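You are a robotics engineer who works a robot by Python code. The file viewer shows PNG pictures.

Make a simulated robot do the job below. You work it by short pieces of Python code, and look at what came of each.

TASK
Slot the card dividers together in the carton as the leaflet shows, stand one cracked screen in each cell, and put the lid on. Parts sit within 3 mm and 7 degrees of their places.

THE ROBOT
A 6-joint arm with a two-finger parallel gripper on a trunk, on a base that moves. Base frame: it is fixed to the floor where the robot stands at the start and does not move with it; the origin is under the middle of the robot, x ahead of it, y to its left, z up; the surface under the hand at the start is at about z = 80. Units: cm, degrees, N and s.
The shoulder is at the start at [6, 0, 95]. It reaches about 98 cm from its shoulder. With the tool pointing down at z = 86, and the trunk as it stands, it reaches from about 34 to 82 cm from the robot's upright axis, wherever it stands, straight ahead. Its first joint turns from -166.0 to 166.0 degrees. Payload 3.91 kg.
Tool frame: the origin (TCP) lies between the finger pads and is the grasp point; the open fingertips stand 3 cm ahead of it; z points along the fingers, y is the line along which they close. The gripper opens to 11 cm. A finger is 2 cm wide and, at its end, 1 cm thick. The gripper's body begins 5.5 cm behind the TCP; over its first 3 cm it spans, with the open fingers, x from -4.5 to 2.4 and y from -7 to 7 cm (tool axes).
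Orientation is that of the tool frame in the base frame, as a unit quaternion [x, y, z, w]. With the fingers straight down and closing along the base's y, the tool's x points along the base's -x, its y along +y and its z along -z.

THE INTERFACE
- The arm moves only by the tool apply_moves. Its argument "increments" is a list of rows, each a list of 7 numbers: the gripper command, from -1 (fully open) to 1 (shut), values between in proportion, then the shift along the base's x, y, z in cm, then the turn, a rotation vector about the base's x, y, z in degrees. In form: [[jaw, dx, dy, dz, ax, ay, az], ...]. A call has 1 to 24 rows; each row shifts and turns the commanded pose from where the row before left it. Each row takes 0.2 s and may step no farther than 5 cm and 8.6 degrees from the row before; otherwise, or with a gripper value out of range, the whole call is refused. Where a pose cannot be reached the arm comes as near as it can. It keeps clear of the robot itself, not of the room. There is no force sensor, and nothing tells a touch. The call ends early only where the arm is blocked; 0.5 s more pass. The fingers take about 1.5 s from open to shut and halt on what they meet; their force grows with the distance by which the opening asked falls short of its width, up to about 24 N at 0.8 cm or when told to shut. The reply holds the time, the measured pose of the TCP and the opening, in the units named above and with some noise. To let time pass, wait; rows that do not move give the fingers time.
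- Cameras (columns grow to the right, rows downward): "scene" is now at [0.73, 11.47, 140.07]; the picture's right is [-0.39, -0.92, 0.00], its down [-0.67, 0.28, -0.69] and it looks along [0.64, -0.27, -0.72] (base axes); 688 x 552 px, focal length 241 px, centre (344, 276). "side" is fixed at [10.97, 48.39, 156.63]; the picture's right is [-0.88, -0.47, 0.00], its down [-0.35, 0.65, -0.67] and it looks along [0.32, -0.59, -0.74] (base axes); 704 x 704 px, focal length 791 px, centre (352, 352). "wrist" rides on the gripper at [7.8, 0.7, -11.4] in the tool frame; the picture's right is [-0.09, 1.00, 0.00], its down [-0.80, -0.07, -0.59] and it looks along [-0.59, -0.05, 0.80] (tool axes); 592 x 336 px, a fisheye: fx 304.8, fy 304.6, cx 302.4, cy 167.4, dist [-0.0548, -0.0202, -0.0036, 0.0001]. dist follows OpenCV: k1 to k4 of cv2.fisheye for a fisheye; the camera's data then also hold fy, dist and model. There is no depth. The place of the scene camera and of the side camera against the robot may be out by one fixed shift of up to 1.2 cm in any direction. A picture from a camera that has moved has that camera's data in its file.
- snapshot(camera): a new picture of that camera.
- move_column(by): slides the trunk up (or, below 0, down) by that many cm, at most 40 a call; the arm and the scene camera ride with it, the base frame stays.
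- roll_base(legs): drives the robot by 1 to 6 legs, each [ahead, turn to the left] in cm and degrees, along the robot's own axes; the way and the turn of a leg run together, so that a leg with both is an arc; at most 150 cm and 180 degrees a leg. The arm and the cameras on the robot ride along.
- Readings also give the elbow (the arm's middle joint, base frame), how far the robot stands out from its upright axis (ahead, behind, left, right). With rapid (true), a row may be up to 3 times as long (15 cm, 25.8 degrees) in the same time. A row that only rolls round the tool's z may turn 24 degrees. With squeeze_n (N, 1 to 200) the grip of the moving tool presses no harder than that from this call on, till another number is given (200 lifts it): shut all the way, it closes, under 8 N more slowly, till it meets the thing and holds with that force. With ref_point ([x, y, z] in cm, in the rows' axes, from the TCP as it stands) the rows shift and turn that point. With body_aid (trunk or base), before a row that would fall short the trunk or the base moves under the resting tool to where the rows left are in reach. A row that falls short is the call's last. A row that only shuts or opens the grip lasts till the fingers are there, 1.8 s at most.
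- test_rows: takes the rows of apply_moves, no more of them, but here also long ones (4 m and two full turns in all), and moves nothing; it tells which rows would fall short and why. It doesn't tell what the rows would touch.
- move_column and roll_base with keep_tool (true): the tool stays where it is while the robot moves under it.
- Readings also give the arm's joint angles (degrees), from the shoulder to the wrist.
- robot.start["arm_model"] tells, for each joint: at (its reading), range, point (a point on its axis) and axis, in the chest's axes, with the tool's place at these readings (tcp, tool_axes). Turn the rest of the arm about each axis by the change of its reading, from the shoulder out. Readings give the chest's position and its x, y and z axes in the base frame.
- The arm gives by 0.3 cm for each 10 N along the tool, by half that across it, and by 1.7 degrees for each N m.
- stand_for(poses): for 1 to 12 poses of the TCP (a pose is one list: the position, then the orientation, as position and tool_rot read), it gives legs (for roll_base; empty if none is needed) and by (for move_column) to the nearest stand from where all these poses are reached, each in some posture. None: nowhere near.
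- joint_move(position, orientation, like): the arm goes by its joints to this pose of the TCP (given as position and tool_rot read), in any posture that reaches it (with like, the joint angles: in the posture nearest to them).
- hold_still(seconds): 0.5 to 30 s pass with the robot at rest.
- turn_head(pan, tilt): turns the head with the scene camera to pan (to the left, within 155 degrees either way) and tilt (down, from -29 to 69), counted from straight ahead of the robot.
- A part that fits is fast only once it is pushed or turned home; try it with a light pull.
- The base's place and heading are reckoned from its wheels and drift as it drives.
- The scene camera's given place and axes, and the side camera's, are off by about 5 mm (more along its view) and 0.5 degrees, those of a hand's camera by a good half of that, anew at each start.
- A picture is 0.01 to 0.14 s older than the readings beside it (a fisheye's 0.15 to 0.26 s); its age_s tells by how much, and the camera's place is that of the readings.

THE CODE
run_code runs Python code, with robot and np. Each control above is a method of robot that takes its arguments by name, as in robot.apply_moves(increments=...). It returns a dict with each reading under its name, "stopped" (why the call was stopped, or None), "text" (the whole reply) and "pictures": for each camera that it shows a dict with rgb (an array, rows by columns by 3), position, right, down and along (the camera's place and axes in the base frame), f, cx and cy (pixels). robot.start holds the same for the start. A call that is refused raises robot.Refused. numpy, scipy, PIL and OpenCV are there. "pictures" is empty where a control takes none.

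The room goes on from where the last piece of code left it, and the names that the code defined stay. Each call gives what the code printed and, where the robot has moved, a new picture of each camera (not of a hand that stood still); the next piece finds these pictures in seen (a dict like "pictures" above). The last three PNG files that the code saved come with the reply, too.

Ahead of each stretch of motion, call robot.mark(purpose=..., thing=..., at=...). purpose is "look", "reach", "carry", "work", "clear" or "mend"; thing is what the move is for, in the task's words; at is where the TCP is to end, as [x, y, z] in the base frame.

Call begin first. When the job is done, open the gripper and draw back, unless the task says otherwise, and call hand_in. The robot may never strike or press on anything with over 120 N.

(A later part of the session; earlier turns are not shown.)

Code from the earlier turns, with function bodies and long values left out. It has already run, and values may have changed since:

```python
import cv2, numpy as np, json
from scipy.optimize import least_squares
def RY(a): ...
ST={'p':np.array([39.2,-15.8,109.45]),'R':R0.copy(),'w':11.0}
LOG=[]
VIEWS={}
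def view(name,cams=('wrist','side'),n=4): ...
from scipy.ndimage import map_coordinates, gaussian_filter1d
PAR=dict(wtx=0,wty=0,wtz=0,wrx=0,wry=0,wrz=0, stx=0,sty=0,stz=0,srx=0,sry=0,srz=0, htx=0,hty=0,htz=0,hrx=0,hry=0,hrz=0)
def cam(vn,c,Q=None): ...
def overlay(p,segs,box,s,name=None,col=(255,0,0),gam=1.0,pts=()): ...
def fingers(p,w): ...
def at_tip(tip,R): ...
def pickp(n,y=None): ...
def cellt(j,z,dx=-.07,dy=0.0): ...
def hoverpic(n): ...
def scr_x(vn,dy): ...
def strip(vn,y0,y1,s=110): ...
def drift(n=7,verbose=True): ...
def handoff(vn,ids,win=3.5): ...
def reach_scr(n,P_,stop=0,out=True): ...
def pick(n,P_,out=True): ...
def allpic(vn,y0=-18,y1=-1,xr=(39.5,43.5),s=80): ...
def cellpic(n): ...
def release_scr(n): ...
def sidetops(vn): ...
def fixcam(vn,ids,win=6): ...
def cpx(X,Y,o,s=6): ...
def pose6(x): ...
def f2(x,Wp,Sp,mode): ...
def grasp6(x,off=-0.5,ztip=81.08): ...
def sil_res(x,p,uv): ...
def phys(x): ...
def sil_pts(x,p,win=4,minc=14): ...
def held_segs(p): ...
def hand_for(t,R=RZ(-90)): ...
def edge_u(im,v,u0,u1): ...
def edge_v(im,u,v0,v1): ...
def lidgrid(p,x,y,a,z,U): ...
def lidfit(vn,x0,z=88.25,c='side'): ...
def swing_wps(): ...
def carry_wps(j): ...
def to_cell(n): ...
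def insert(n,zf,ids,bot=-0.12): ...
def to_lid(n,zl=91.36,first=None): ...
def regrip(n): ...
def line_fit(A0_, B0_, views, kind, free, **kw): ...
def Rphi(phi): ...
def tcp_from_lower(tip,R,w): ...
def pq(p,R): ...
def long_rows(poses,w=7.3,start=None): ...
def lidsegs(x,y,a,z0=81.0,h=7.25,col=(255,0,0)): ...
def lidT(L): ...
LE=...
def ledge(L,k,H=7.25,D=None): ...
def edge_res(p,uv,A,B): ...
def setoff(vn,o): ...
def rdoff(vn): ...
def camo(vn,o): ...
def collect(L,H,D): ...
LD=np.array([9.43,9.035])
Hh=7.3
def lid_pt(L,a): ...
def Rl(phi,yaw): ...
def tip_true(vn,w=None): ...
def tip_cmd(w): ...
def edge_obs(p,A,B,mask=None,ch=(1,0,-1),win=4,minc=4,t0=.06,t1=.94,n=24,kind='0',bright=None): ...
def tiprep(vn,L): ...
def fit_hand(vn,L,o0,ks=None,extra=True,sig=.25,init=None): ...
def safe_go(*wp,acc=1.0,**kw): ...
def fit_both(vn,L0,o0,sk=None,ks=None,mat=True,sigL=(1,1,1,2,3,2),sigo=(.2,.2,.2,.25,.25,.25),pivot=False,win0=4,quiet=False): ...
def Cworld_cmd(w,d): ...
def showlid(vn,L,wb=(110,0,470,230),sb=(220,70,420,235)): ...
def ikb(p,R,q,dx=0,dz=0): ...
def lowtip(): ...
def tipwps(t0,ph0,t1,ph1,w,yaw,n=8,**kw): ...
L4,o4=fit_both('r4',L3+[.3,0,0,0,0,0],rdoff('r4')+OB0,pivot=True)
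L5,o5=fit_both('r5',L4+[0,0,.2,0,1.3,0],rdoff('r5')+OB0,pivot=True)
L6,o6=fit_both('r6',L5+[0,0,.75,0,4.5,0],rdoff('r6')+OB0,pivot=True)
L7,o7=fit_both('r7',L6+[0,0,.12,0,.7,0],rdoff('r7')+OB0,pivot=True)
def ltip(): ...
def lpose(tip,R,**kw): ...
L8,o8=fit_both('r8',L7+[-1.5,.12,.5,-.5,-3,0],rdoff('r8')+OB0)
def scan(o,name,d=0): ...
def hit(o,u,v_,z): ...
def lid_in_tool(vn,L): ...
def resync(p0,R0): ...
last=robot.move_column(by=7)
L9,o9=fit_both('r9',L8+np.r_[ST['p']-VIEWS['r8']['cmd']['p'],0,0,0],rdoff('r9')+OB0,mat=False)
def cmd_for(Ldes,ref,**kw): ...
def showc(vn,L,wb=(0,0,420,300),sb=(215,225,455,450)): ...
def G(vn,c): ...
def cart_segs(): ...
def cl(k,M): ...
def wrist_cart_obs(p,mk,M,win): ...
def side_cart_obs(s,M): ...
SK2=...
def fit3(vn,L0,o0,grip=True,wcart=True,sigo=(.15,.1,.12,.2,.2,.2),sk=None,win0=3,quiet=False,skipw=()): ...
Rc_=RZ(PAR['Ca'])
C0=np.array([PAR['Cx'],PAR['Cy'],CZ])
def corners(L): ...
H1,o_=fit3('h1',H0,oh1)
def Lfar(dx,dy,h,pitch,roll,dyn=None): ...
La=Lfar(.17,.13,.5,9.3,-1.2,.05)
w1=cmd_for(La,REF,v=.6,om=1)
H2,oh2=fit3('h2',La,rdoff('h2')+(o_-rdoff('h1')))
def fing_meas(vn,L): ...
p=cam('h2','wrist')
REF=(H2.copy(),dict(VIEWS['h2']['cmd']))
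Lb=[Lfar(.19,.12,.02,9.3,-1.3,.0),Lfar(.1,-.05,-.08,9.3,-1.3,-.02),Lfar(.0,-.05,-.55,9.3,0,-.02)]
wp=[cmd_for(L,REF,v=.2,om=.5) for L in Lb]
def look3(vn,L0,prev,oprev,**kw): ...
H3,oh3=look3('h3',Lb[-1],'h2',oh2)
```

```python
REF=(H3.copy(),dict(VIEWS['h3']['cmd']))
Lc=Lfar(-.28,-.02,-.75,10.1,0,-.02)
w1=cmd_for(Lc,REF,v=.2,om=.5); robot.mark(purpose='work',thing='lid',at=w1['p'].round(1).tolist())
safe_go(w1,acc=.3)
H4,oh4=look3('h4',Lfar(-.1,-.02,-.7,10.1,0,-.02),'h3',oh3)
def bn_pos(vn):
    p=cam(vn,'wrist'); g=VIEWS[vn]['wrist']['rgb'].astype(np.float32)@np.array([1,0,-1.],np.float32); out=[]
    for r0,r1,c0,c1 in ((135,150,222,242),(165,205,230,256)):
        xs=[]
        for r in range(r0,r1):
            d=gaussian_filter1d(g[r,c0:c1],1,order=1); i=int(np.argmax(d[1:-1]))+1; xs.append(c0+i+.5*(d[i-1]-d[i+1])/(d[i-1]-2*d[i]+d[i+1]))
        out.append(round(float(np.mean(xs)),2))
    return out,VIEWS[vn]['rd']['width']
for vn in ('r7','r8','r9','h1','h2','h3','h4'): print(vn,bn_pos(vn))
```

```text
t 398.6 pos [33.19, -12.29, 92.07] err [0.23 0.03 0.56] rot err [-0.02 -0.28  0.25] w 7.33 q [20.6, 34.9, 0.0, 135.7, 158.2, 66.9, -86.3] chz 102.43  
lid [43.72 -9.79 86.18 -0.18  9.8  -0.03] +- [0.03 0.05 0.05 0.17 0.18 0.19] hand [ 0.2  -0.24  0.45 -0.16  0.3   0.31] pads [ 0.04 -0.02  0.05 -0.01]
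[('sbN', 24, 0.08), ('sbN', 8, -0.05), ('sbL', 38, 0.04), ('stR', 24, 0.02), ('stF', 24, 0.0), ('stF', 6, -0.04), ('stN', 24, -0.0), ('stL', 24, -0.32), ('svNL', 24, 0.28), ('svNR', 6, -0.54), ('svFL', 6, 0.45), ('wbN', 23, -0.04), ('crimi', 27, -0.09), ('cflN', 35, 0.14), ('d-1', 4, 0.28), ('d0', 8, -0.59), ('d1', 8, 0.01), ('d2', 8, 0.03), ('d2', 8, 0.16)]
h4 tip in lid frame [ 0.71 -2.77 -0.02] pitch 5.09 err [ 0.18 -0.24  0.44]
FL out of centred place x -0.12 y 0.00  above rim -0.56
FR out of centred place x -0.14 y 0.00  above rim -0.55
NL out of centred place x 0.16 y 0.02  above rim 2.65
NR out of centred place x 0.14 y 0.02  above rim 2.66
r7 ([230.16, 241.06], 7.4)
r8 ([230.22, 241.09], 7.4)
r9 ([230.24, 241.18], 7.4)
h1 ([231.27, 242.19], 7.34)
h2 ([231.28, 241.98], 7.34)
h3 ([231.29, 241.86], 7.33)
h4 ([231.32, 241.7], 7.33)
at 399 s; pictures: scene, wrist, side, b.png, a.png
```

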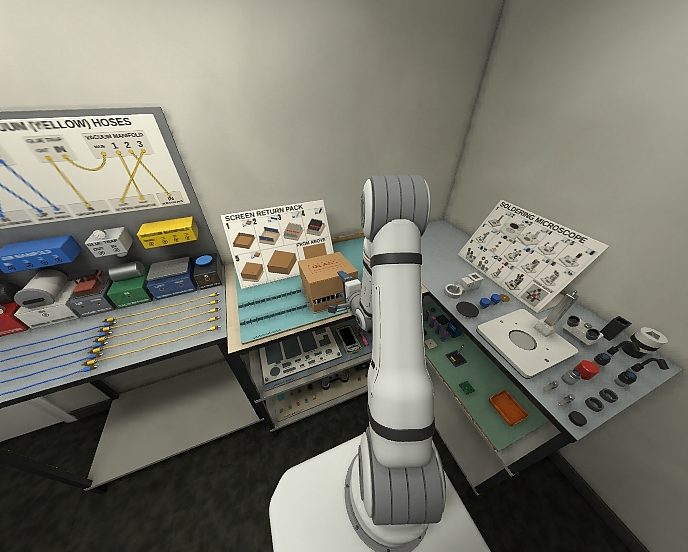

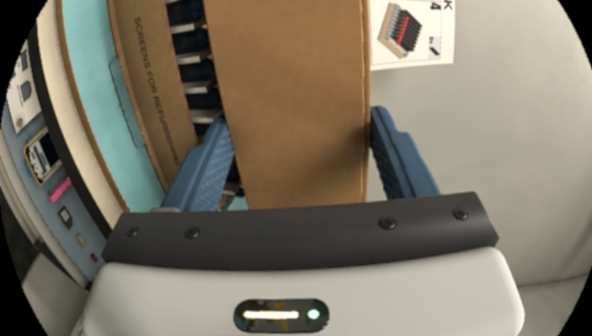

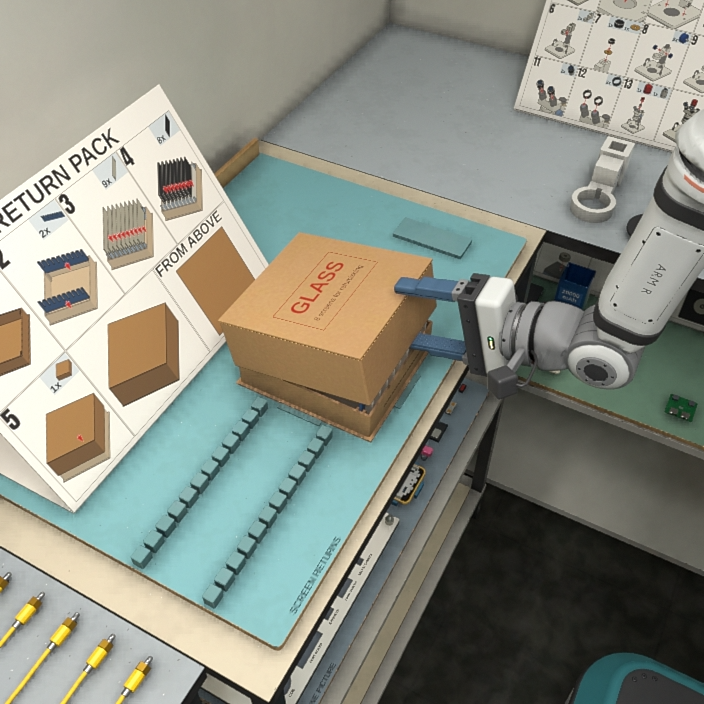

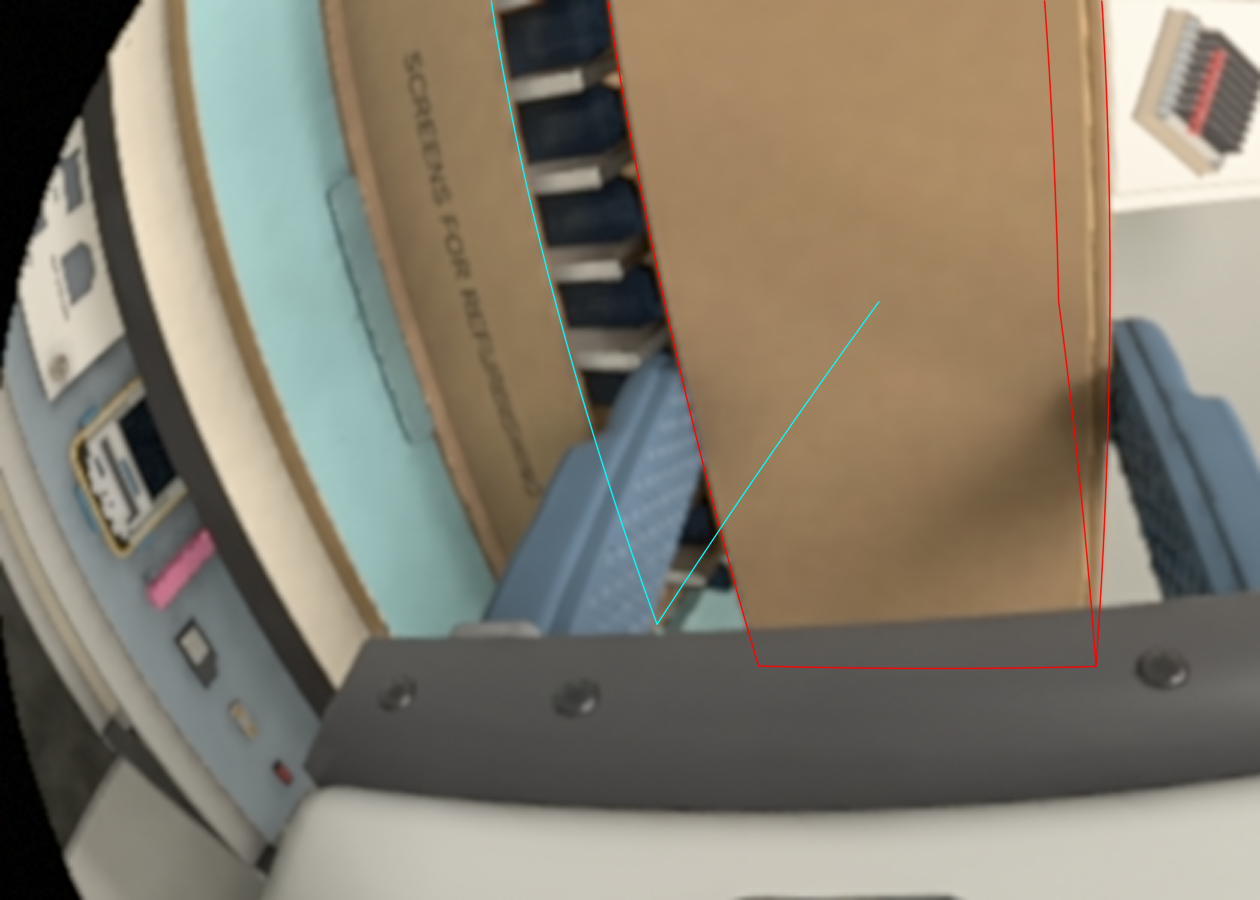

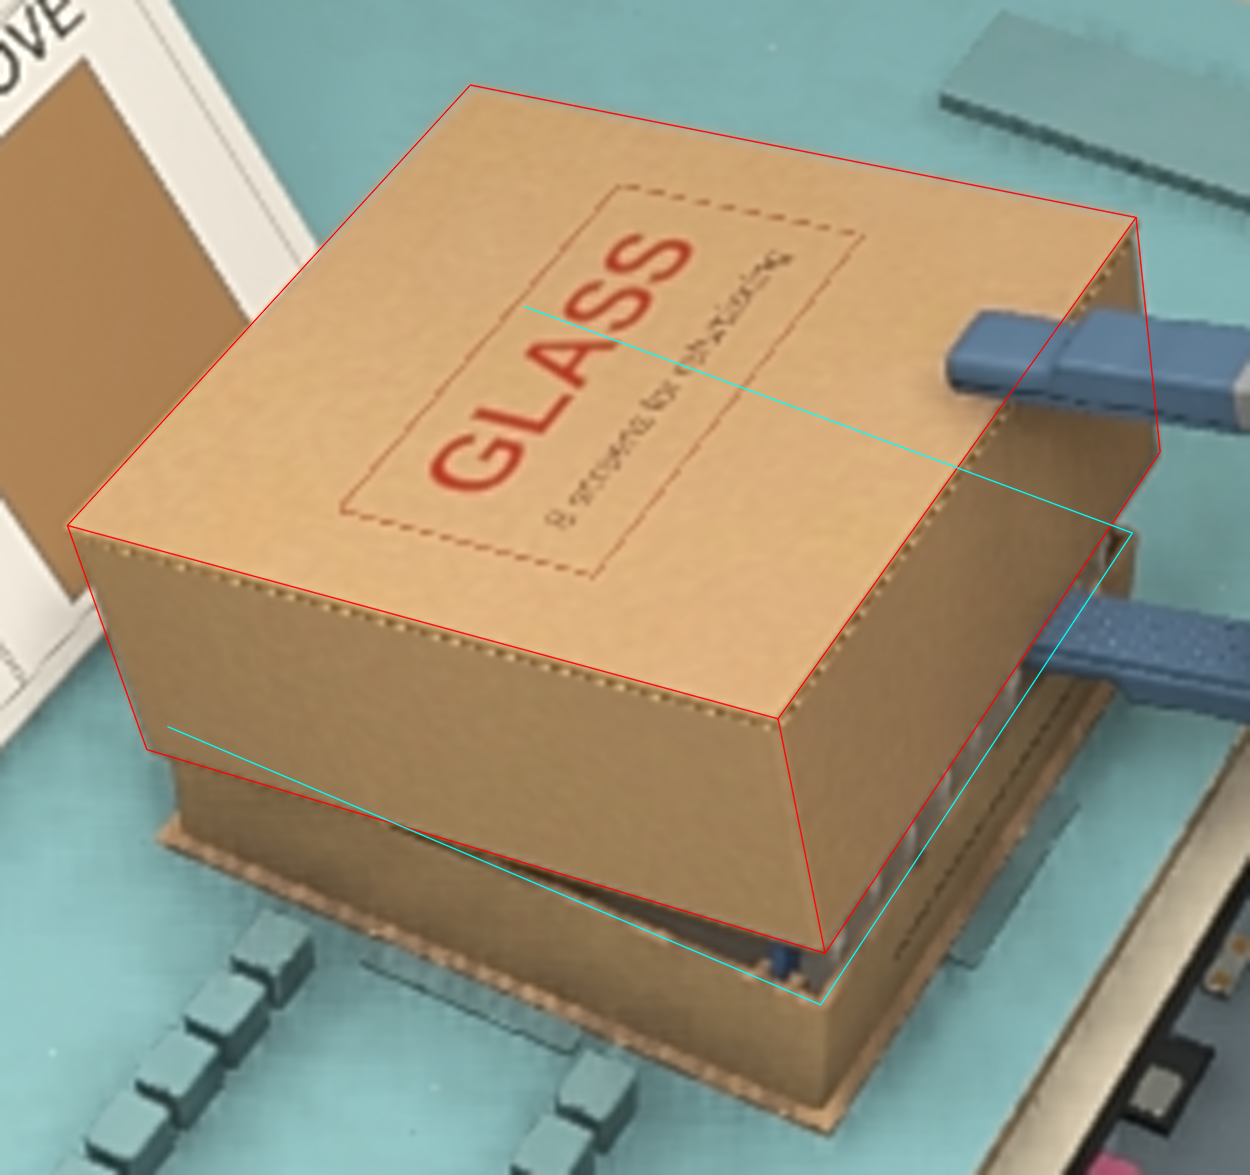

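```python
w1=dict(p=ST['p']+[-.27,0,-.05],v=.1); robot.mark(purpose='work',thing='lid',at=w1['p'].round(1).tolist())
safe_go(w1,acc=.3,squeeze_n=5)
H5,oh5=look3('h5',H4,'h4',oh4); print(bn_pos('h5')); fing_meas('h4',H4); fing_meas('h5',H5)
```

```text
t 399.4 pos [33.14, -12.35, 92.05] err [ 0.45 -0.03  0.59] rot err [-0.14 -0.52  0.26] w 7.31 q [20.7, 35.1, 0.0, 135.9, 158.1, 67.6, -86.3] chz 102.44  
lid [43.68 -9.76 86.28 -0.17  9.42  0.01] +- [0.03 0.05 0.05 0.17 0.18 0.19] hand [ 0.43 -0.22  0.53 -0.19  0.14  0.3 ] pads [ 0.05 -0.04  0.05 -0.04]
[('sbN', 24, 0.12), ('sbN', 8, -0.07), ('sbL', 40, 0.03), ('stR', 24, -0.02), ('stF', 24, -0.03), ('stF', 6, 0.01), ('stN', 24, -0.12), ('stL', 24, -0.22), ('svNL', 24, 0.31), ('svNR', 6, -0.58), ('svFL', 6, 0.5), ('wbN', 23, 0.01), ('crimi', 27, -0.06), ('cflN', 35, -0.14), ('d-1', 4, 0.25), ('d0', 8, -0.54), ('d1', 8, 0.07), ('d2', 8, 0.05), ('d2', 8, 0.1)]
h5 tip in lid frame [ 0.74 -2.79 -0.02] pitch 5.31 err [ 0.42 -0.23  0.52]
FL out of centred place x -0.16 y 0.03  above rim -0.39
FR out of centred place x -0.17 y 0.03  above rim -0.40
NL out of centred place x 0.10 y 0.05  above rim 2.69
NR out of centred place x 0.08 y 0.05  above rim 2.69
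([231.24, 241.69], 7.31)
h4 tip in lid frame [ 0.71 -2.77 -0.02] pitch 5.09 err [ 0.18 -0.24  0.44]
h4 tip end seen at -0.18 cm along the tool, side at -0.08 e 0.71
h5 tip in lid frame [ 0.74 -2.79 -0.02] pitch 5.31 err [ 0.42 -0.23  0.52]
h5 tip end seen at -0.24 cm along the tool, side at -0.08 e 0.74
at 399 s; pictures: scene, wrist, side, b.png, a.png
```

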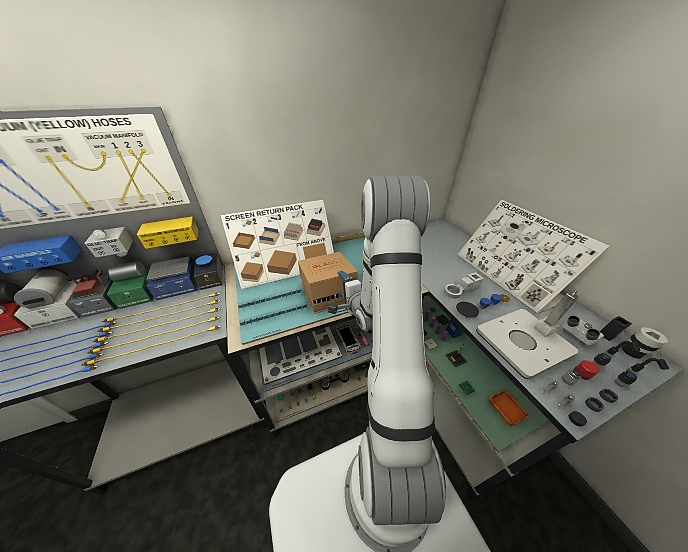

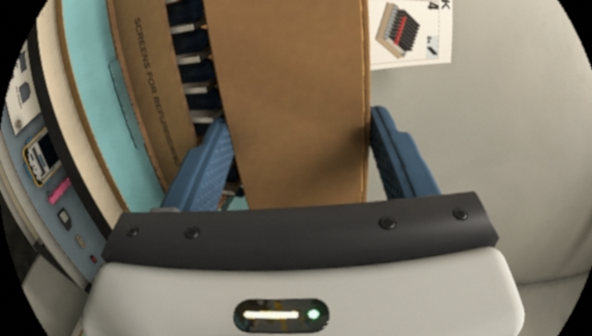

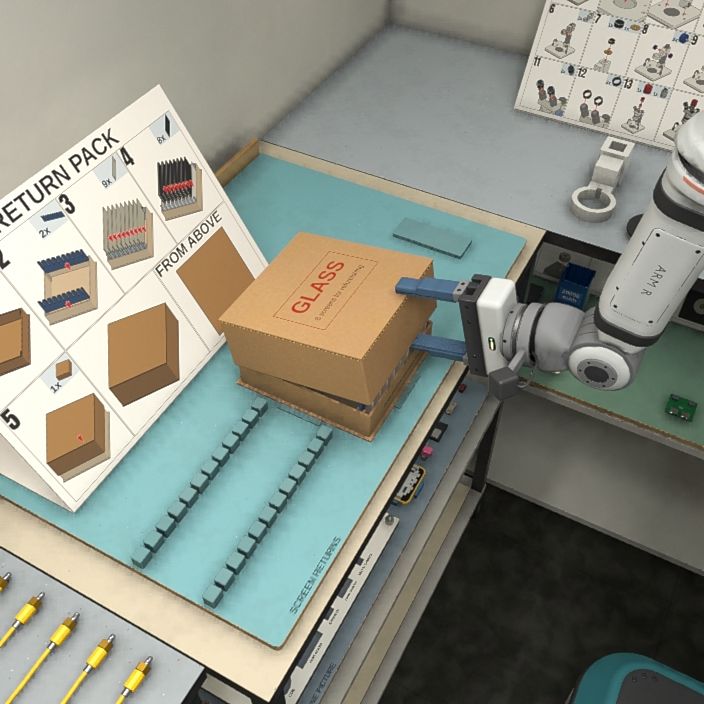

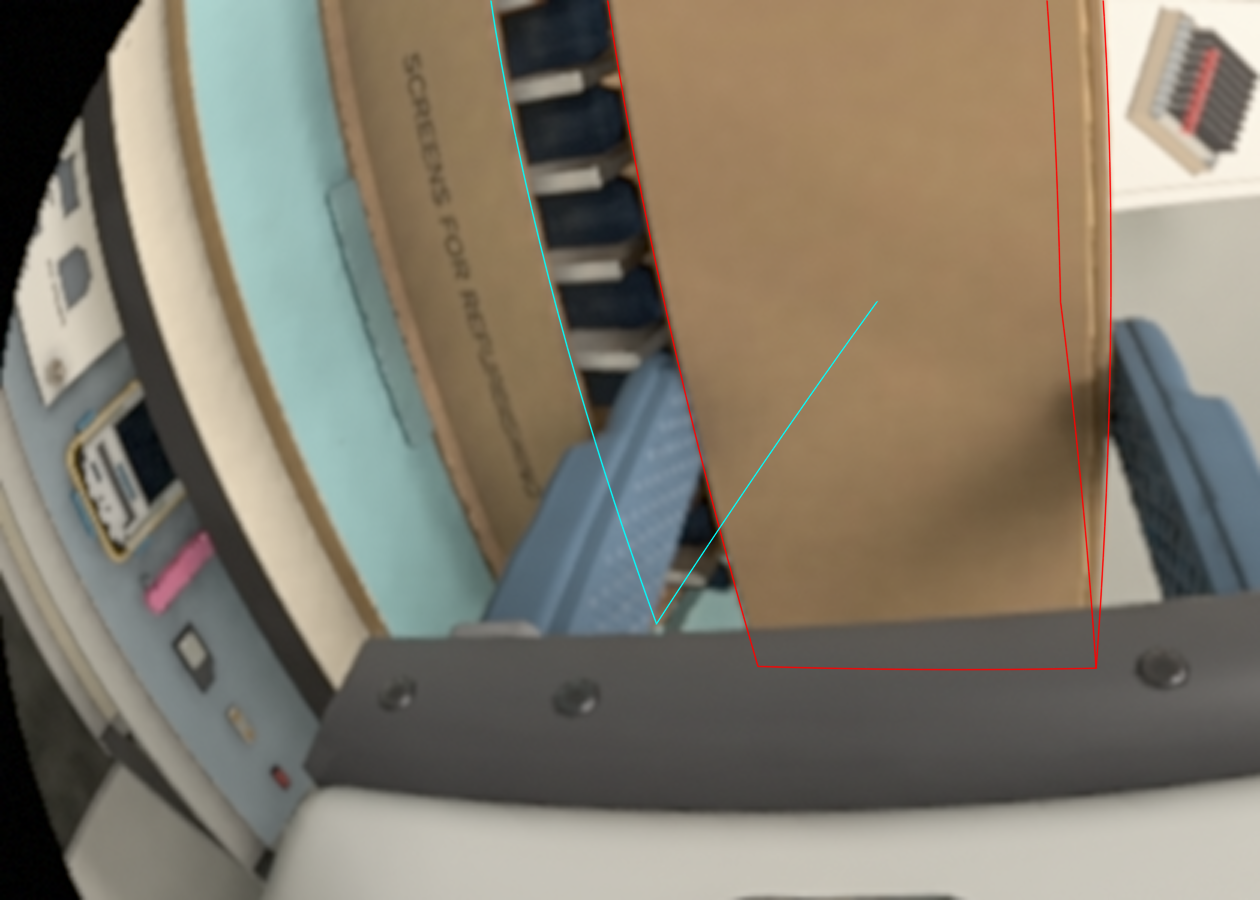

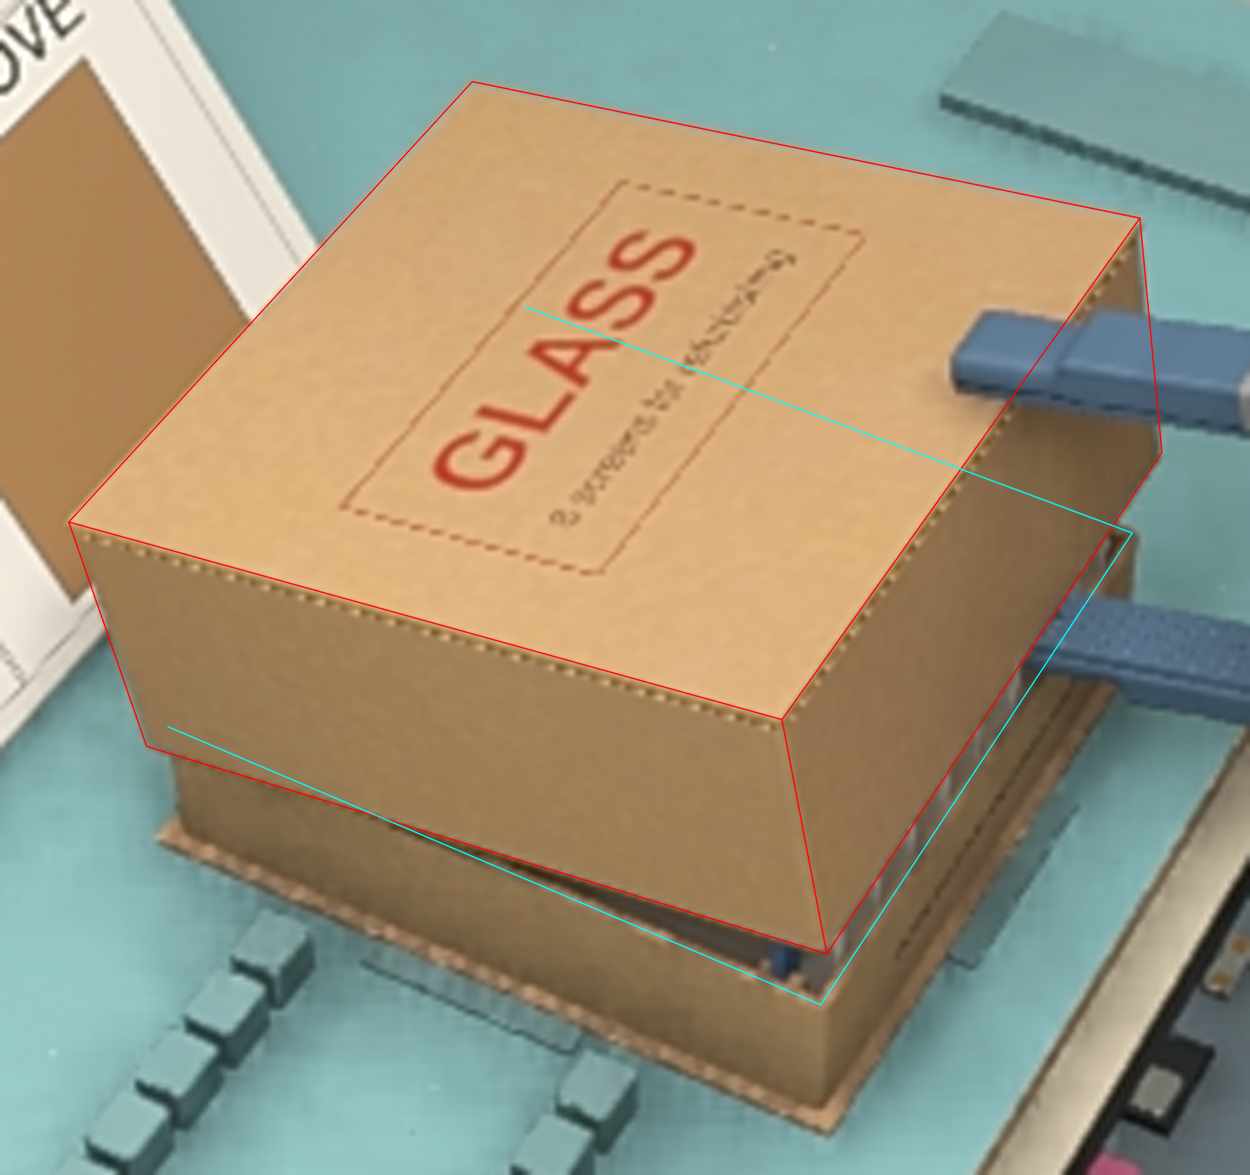

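```python
def shift(v1,v2,box):
    x0,y0,x1,y1=box; a=G(v1,'wrist').mean(2); b=G(v2,'wrist').mean(2)
    yy,xx=np.mgrid[y0:y1,x0:x1]; A=a[y0:y1,x0:x1]
    f=lambda q:(q[1]*map_coordinates(b,[yy,xx+q[0]-1],order=3)+q[2]-A).ravel()
    return round(least_squares(f,[1,1,0.],diff_step=1e-2).x[0]-1,3)
for a_,b_ in (('r7','r9'),('r9','h1'),('h1','h2'),('h2','h3'),('h3','h4'),('h4','h5')):
    print(a_,b_,'upper finger',shift(a_,b_,(385,108,440,190)),'lower pad',shift(a_,b_,(200,150,222,200)),'lid top edge',shift(a_,b_,(358,76,378,102)),shift(a_,b_,(356,170,374,198)),'body',shift(a_,b_,(378,215,400,235)),VIEWS[b_]['rd']['width'])
print(last['text'])
# what widths did earlier grips read at other squeezes?
print([(rd['time'],round(st['w'],2),rd['width']) for st,rd in LOG if rd['width']-st['w']>.12][:60])
```

```text
r7 r9 upper finger -0.1 lower pad -0.182 lid top edge 0.081 -0.022 body 0.079 7.4
r9 h1 upper finger -1.301 lower pad 1.32 lid top edge 0.307 0.347 body 0.083 7.34
h1 h2 upper finger 0.057 lower pad -0.241 lid top edge -0.13 -0.01 body 0.032 7.34
h2 h3 upper finger -0.023 lower pad 0.021 lid top edge 0.002 0.002 body 0.013 7.33
h3 h4 upper finger -0.098 lower pad 0.114 lid top edge 0.028 -0.007 body 0.001 7.33
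h4 h5 upper finger 0.251 lower pad -0.202 lid top edge -0.018 -0.028 body 0.0 7.31
time: 399.4
position: [33.14, -12.35, 92.05]
tool_rot: [0.557, 0.558, 0.437, 0.433]
width: 7.31
joint angles: [20.7, 35.1, 0.0, 135.9, 158.1, 67.6, -86.3]
elbow: [4.16, -8.94, 132.81]
joints allow a turn about the tool's z of: [250.0, -80.0]
trunk travel left (down, up): [-44.8, 16.2]
robot x, y, heading: [-25.85, -0.45, 0.2]
stands out: [63.3, 26.0, 26.3, 26.3]
chest position: [-26.18, 0.01, 102.44]
chest axes: [[1.0, 0.0018, -0.0006], [-0.0018, 1.0, 0.0001], [0.0006, -0.0001, 1.0]]
head pan, tilt: [-21.9, 40.0]
[(6.5, 0.0, 0.23), (10.2, 0.0, 0.22), (11.7, 0.0, 0.22), (12.2, 0.0, 0.22), (13.5, 0.0, 0.22), (14.8, 0.0, 0.22), (15.5, 0.0, 0.22), (16.3, 0.0, 0.22), (21.4, 0.0, 0.23), (25.2, 0.0, 0.22), (26.6, 0.0, 0.22), (32.6, 0.0, 0.23), (34.8, 0.0, 0.22), (36.7, 0.0, 0.22), (37.3, 0.0, 0.22), (37.7, 0.0, 0.22), (41.7, 0.0, 0.21), (45.4, 0.0, 0.21), (49.2, 0.0, 0.2), (53.1, 0.0, 0.2), (57.0, 0.0, 0.21), (60.8, 0.0, 0.21), (64.9, 0.0, 0.22), (68.6, 0.0, 0.22), (72.6, 0.0, 0.2), (76.3, 0.0, 0.2), (80.3, 0.0, 0.21), (84.0, 0.0, 0.18), (88.0, 0.0, 0.18), (91.7, 0.0, 0.18), (95.5, 0.0, 0.19), (99.2, 0.0, 0.19), (104.4, 0.0, 6.76), (105.4, 0.0, 6.75), (106.4, 0.0, 6.75), (108.5, 0.0, 6.72), (109.3, 0.0, 6.72), (112.7, 0.0, 6.72), (113.4, 0.0, 6.72), (119.1, 0.0, 0.58), (123.3, 0.0, 0.58), (124.8, 0.0, 0.59), (129.6, 0.0, 6.7), (130.6, 0.0, 6.7), (134.5, 0.0, 6.7), (140.1, 0.0, 0.57), (144.5, 0.0, 0.57), (146.4, 0.0, 0.57), (151.0, 0.0, 6.73), (154.9, 0.0, 6.73), (160.8, 0.0, 0.56), (165.2, 0.0, 0.56), (167.1, 0.0, 0.56), (171.5, 0.0, 0.58), (172.4, 0.0, 0.6), (181.6, 0.0, 6.68), (185.6, 0.0, 6.68), (189.5, 3.5, 3.67), (191.5, 0.0, 0.56), (195.8, 0.0, 0.56)]
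at 399 s; pictures: none, as the robot has not moved
```

```python
WL=7.34
def about(pt,ang,dp=(0,0,0),**kw):
    Rr=RY(ang); return dict(p=pt+Rr@(ST['p']-pt)+np.array(dp,float),R=Rr@ST['R'],**kw)
w1=about(ltip(),2.2,(0,0,-.1),v=.15,om=.45); print(np.degrees(np.arcsin(-w1['R'][2,2])),np.degrees(np.arcsin(-ST['R'][2,2])))
robot.mark(purpose='work',thing='lid',at=w1['p'].round(1).tolist())
safe_go(w1,acc=.3)
H6,oh6=look3('h6',H5+[0,0,-.2,0,.8,0],'h5',oh5); print(bn_pos('h6')); fing_meas('h6',H6)
print('upper finger',shift('h5','h6',(385,108,440,190)),'lower pad',shift('h5','h6',(200,150,222,200)))
```

```text
16.78972729999522 14.589729747406603
t 400.5 pos [32.96, -12.32, 91.64] err [0.1  0.   0.21] rot err [-0.24  0.05  0.29] w 7.35 q [20.6, 33.9, 0.0, 135.9, 157.8, 63.7, -85.9] chz 102.43  
lid [43.61 -9.68 85.94 -0.08  9.3  -0.1 ] +- [0.03 0.06 0.05 0.17 0.18 0.2 ] hand [ 0.09 -0.18  0.35 -0.26  0.38  0.3 ] pads [ 0.04 -0.04  0.05 -0.03]
[('sbN', 24, 0.34), ('sbN', 7, -0.15), ('sbL', 40, 0.09), ('stR', 24, -0.05), ('stF', 24, 0.01), ('stF', 6, -0.11), ('stN', 24, -0.29), ('stL', 24, -0.39), ('svNL', 24, 0.32), ('svNR', 6, -0.54), ('svFL', 6, 0.61), ('wbN', 24, 0.02), ('crimi', 25, 0.02), ('cflN', 34, -0.49), ('d0', 8, -0.29), ('d1', 8, -0.05), ('d2', 8, -0.08), ('d2', 8, 0.45)]
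h6 tip in lid frame [ 0.44 -2.82 -0.02] pitch 7.87 err [ 0.06 -0.19  0.34]
FL out of centred place x -0.23 y 0.13  above rim -0.73
FR out of centred place x -0.22 y 0.13  above rim -0.70
NL out of centred place x 0.01 y 0.12  above rim 2.32
NR out of centred place x 0.03 y 0.12  above rim 2.35
([232.7, 243.29], 7.35)
h6 tip in lid frame [ 0.44 -2.82 -0.02] pitch 7.87 err [ 0.06 -0.19  0.34]
h6 tip end seen at -0.30 cm along the tool, side at -0.02 e 0.44
upper finger 0.461 lower pad -0.452
at 401 s; pictures: scene, wrist, side, b.png, a.png
```

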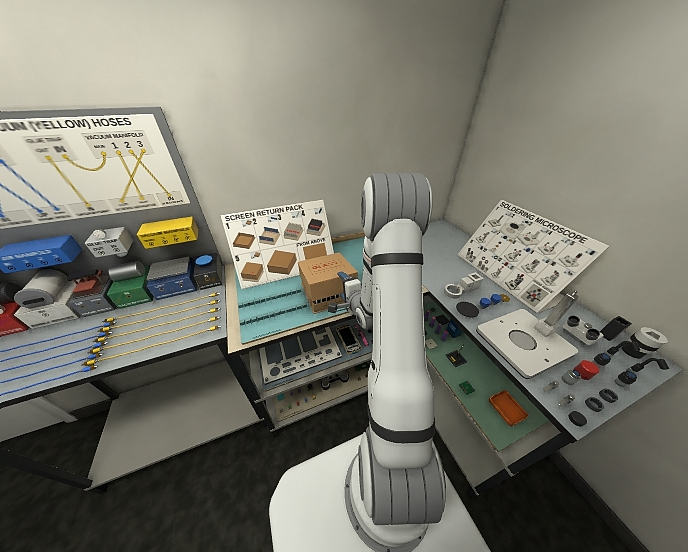

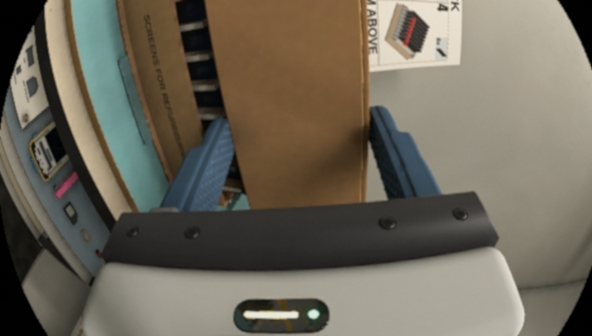

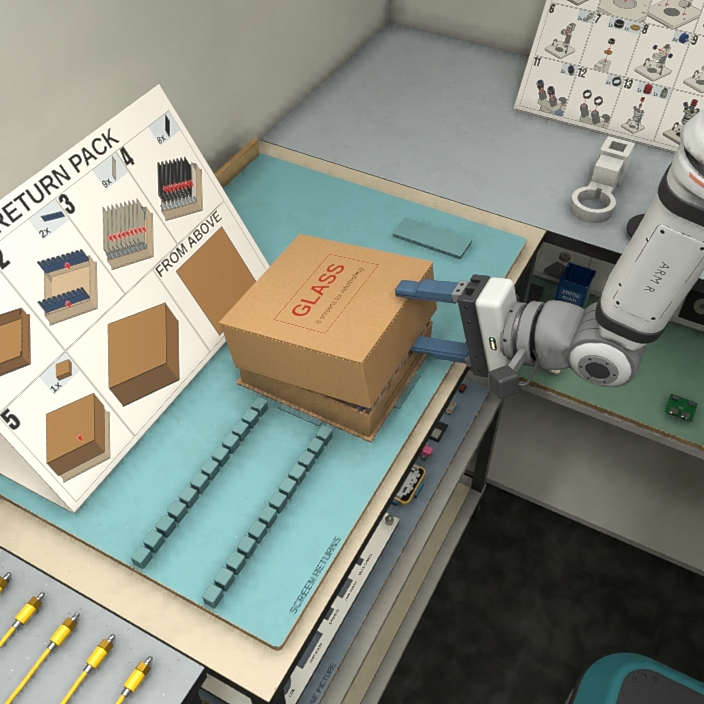

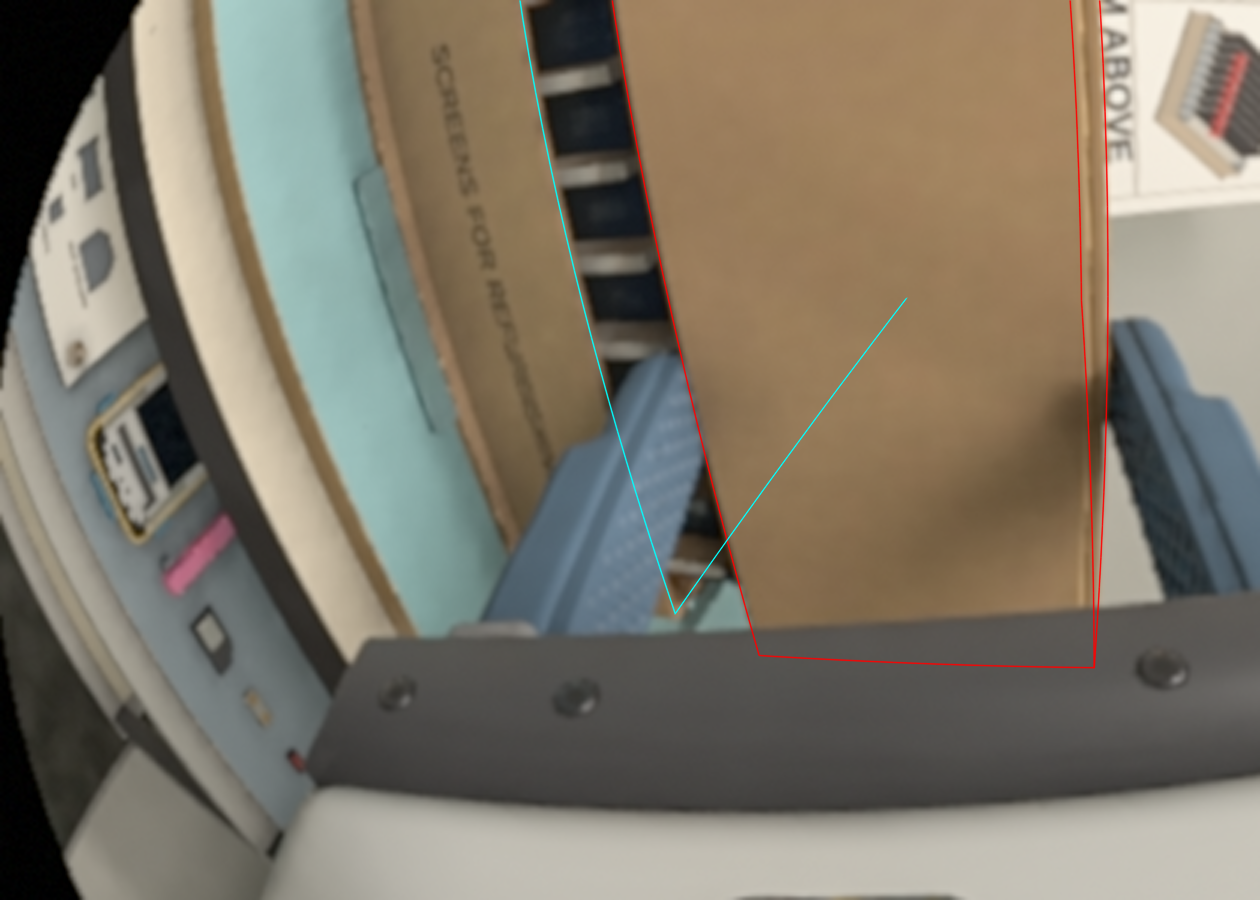

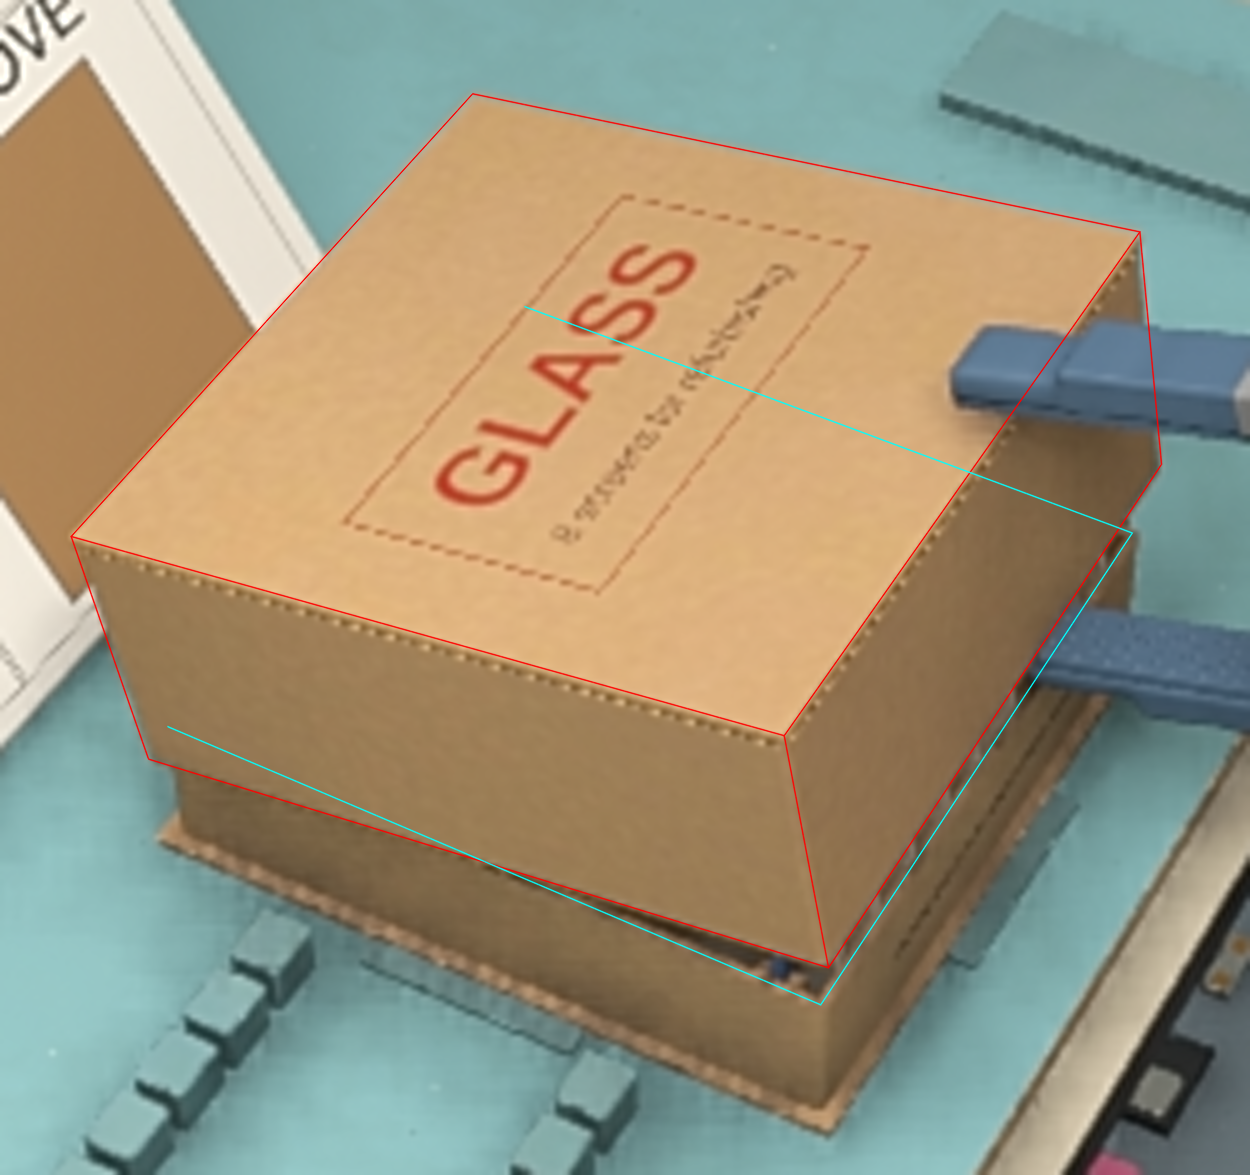

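```python
REF=(H6.copy(),dict(VIEWS['h6']['cmd']))
Ls=[Lfar(-.21,.11,h,th,0,.11) for h,th in ((-.75,7),(-.8,4.5),(-.85,2.5),(-.95,1.5))]
wp=[cmd_for(L,REF,v=.45,om=1.2,r=2) for L in Ls]; wp[-1]['r']=0; wp[-1]['v']=.25
corners(Ls[-1]); robot.mark(purpose='carry',thing='lid',at=wp[-1]['p'].round(1).tolist())
safe_go(*wp,acc=.3,squeeze_n=7)
SK3=[e for e in SK2 if e[0] not in('bN','bL')]+[('bL',dict(ch=(1,1,1),t0=.03,t1=.97,n=40,minc=4),.5)]
H7,oh7=look3('h7',Ls[-1]+[.05,-.08,-.1,0,0,0],'h6',oh6,sk=SK3,skipw=('rimi',)); print(bn_pos('h7'))
```

```text
FL out of centred place x -0.21 y 0.11  above rim -0.95
FR out of centred place x -0.21 y 0.11  above rim -0.95
NL out of centred place x -0.20 y 0.11  above rim -0.46
NR out of centred place x -0.20 y 0.11  above rim -0.46
t 402.7 pos [32.31, -12.37, 88.65] err [ 0.2  -0.04  0.25] rot err [-0.13  0.81  0.28] w 7.36 q [21.4, 43.0, 0.0, 136.0, 158.3, 79.4, -89.3] chz 102.43  
lid [43.58 -9.73 84.18 -0.1   2.19 -0.08] +- [0.05 0.08 0.07 0.18 0.23 0.21] hand [ 0.05 -0.2   0.25 -0.29  0.8   0.3 ] pads [ 0.02 -0.03  0.03 -0.02]
[('stR', 24, 0.07), ('stF', 24, 0.05), ('stF', 7, 0.05), ('stN', 24, -0.12), ('stL', 24, -0.39), ('svNL', 24, -0.09), ('svNR', 6, -0.16), ('svFL', 6, 0.55), ('sbL', 40, -0.08), ('wbN', 26, -0.01), ('cflN', 24, 0.08)]
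h7 tip in lid frame [ 0.34 -2.79 -0.02] pitch 7.6 err [-0.01 -0.2   0.21]
FL out of centred place x -0.14 y 0.07  above rim -1.32
FR out of centred place x -0.14 y 0.07  above rim -1.30
NL out of centred place x -0.13 y 0.06  above rim -0.60
NR out of centred place x -0.12 y 0.06  above rim -0.58
([233.13, 243.59], 7.36)
at 403 s; pictures: scene, wrist, side, b.png, a.png
```

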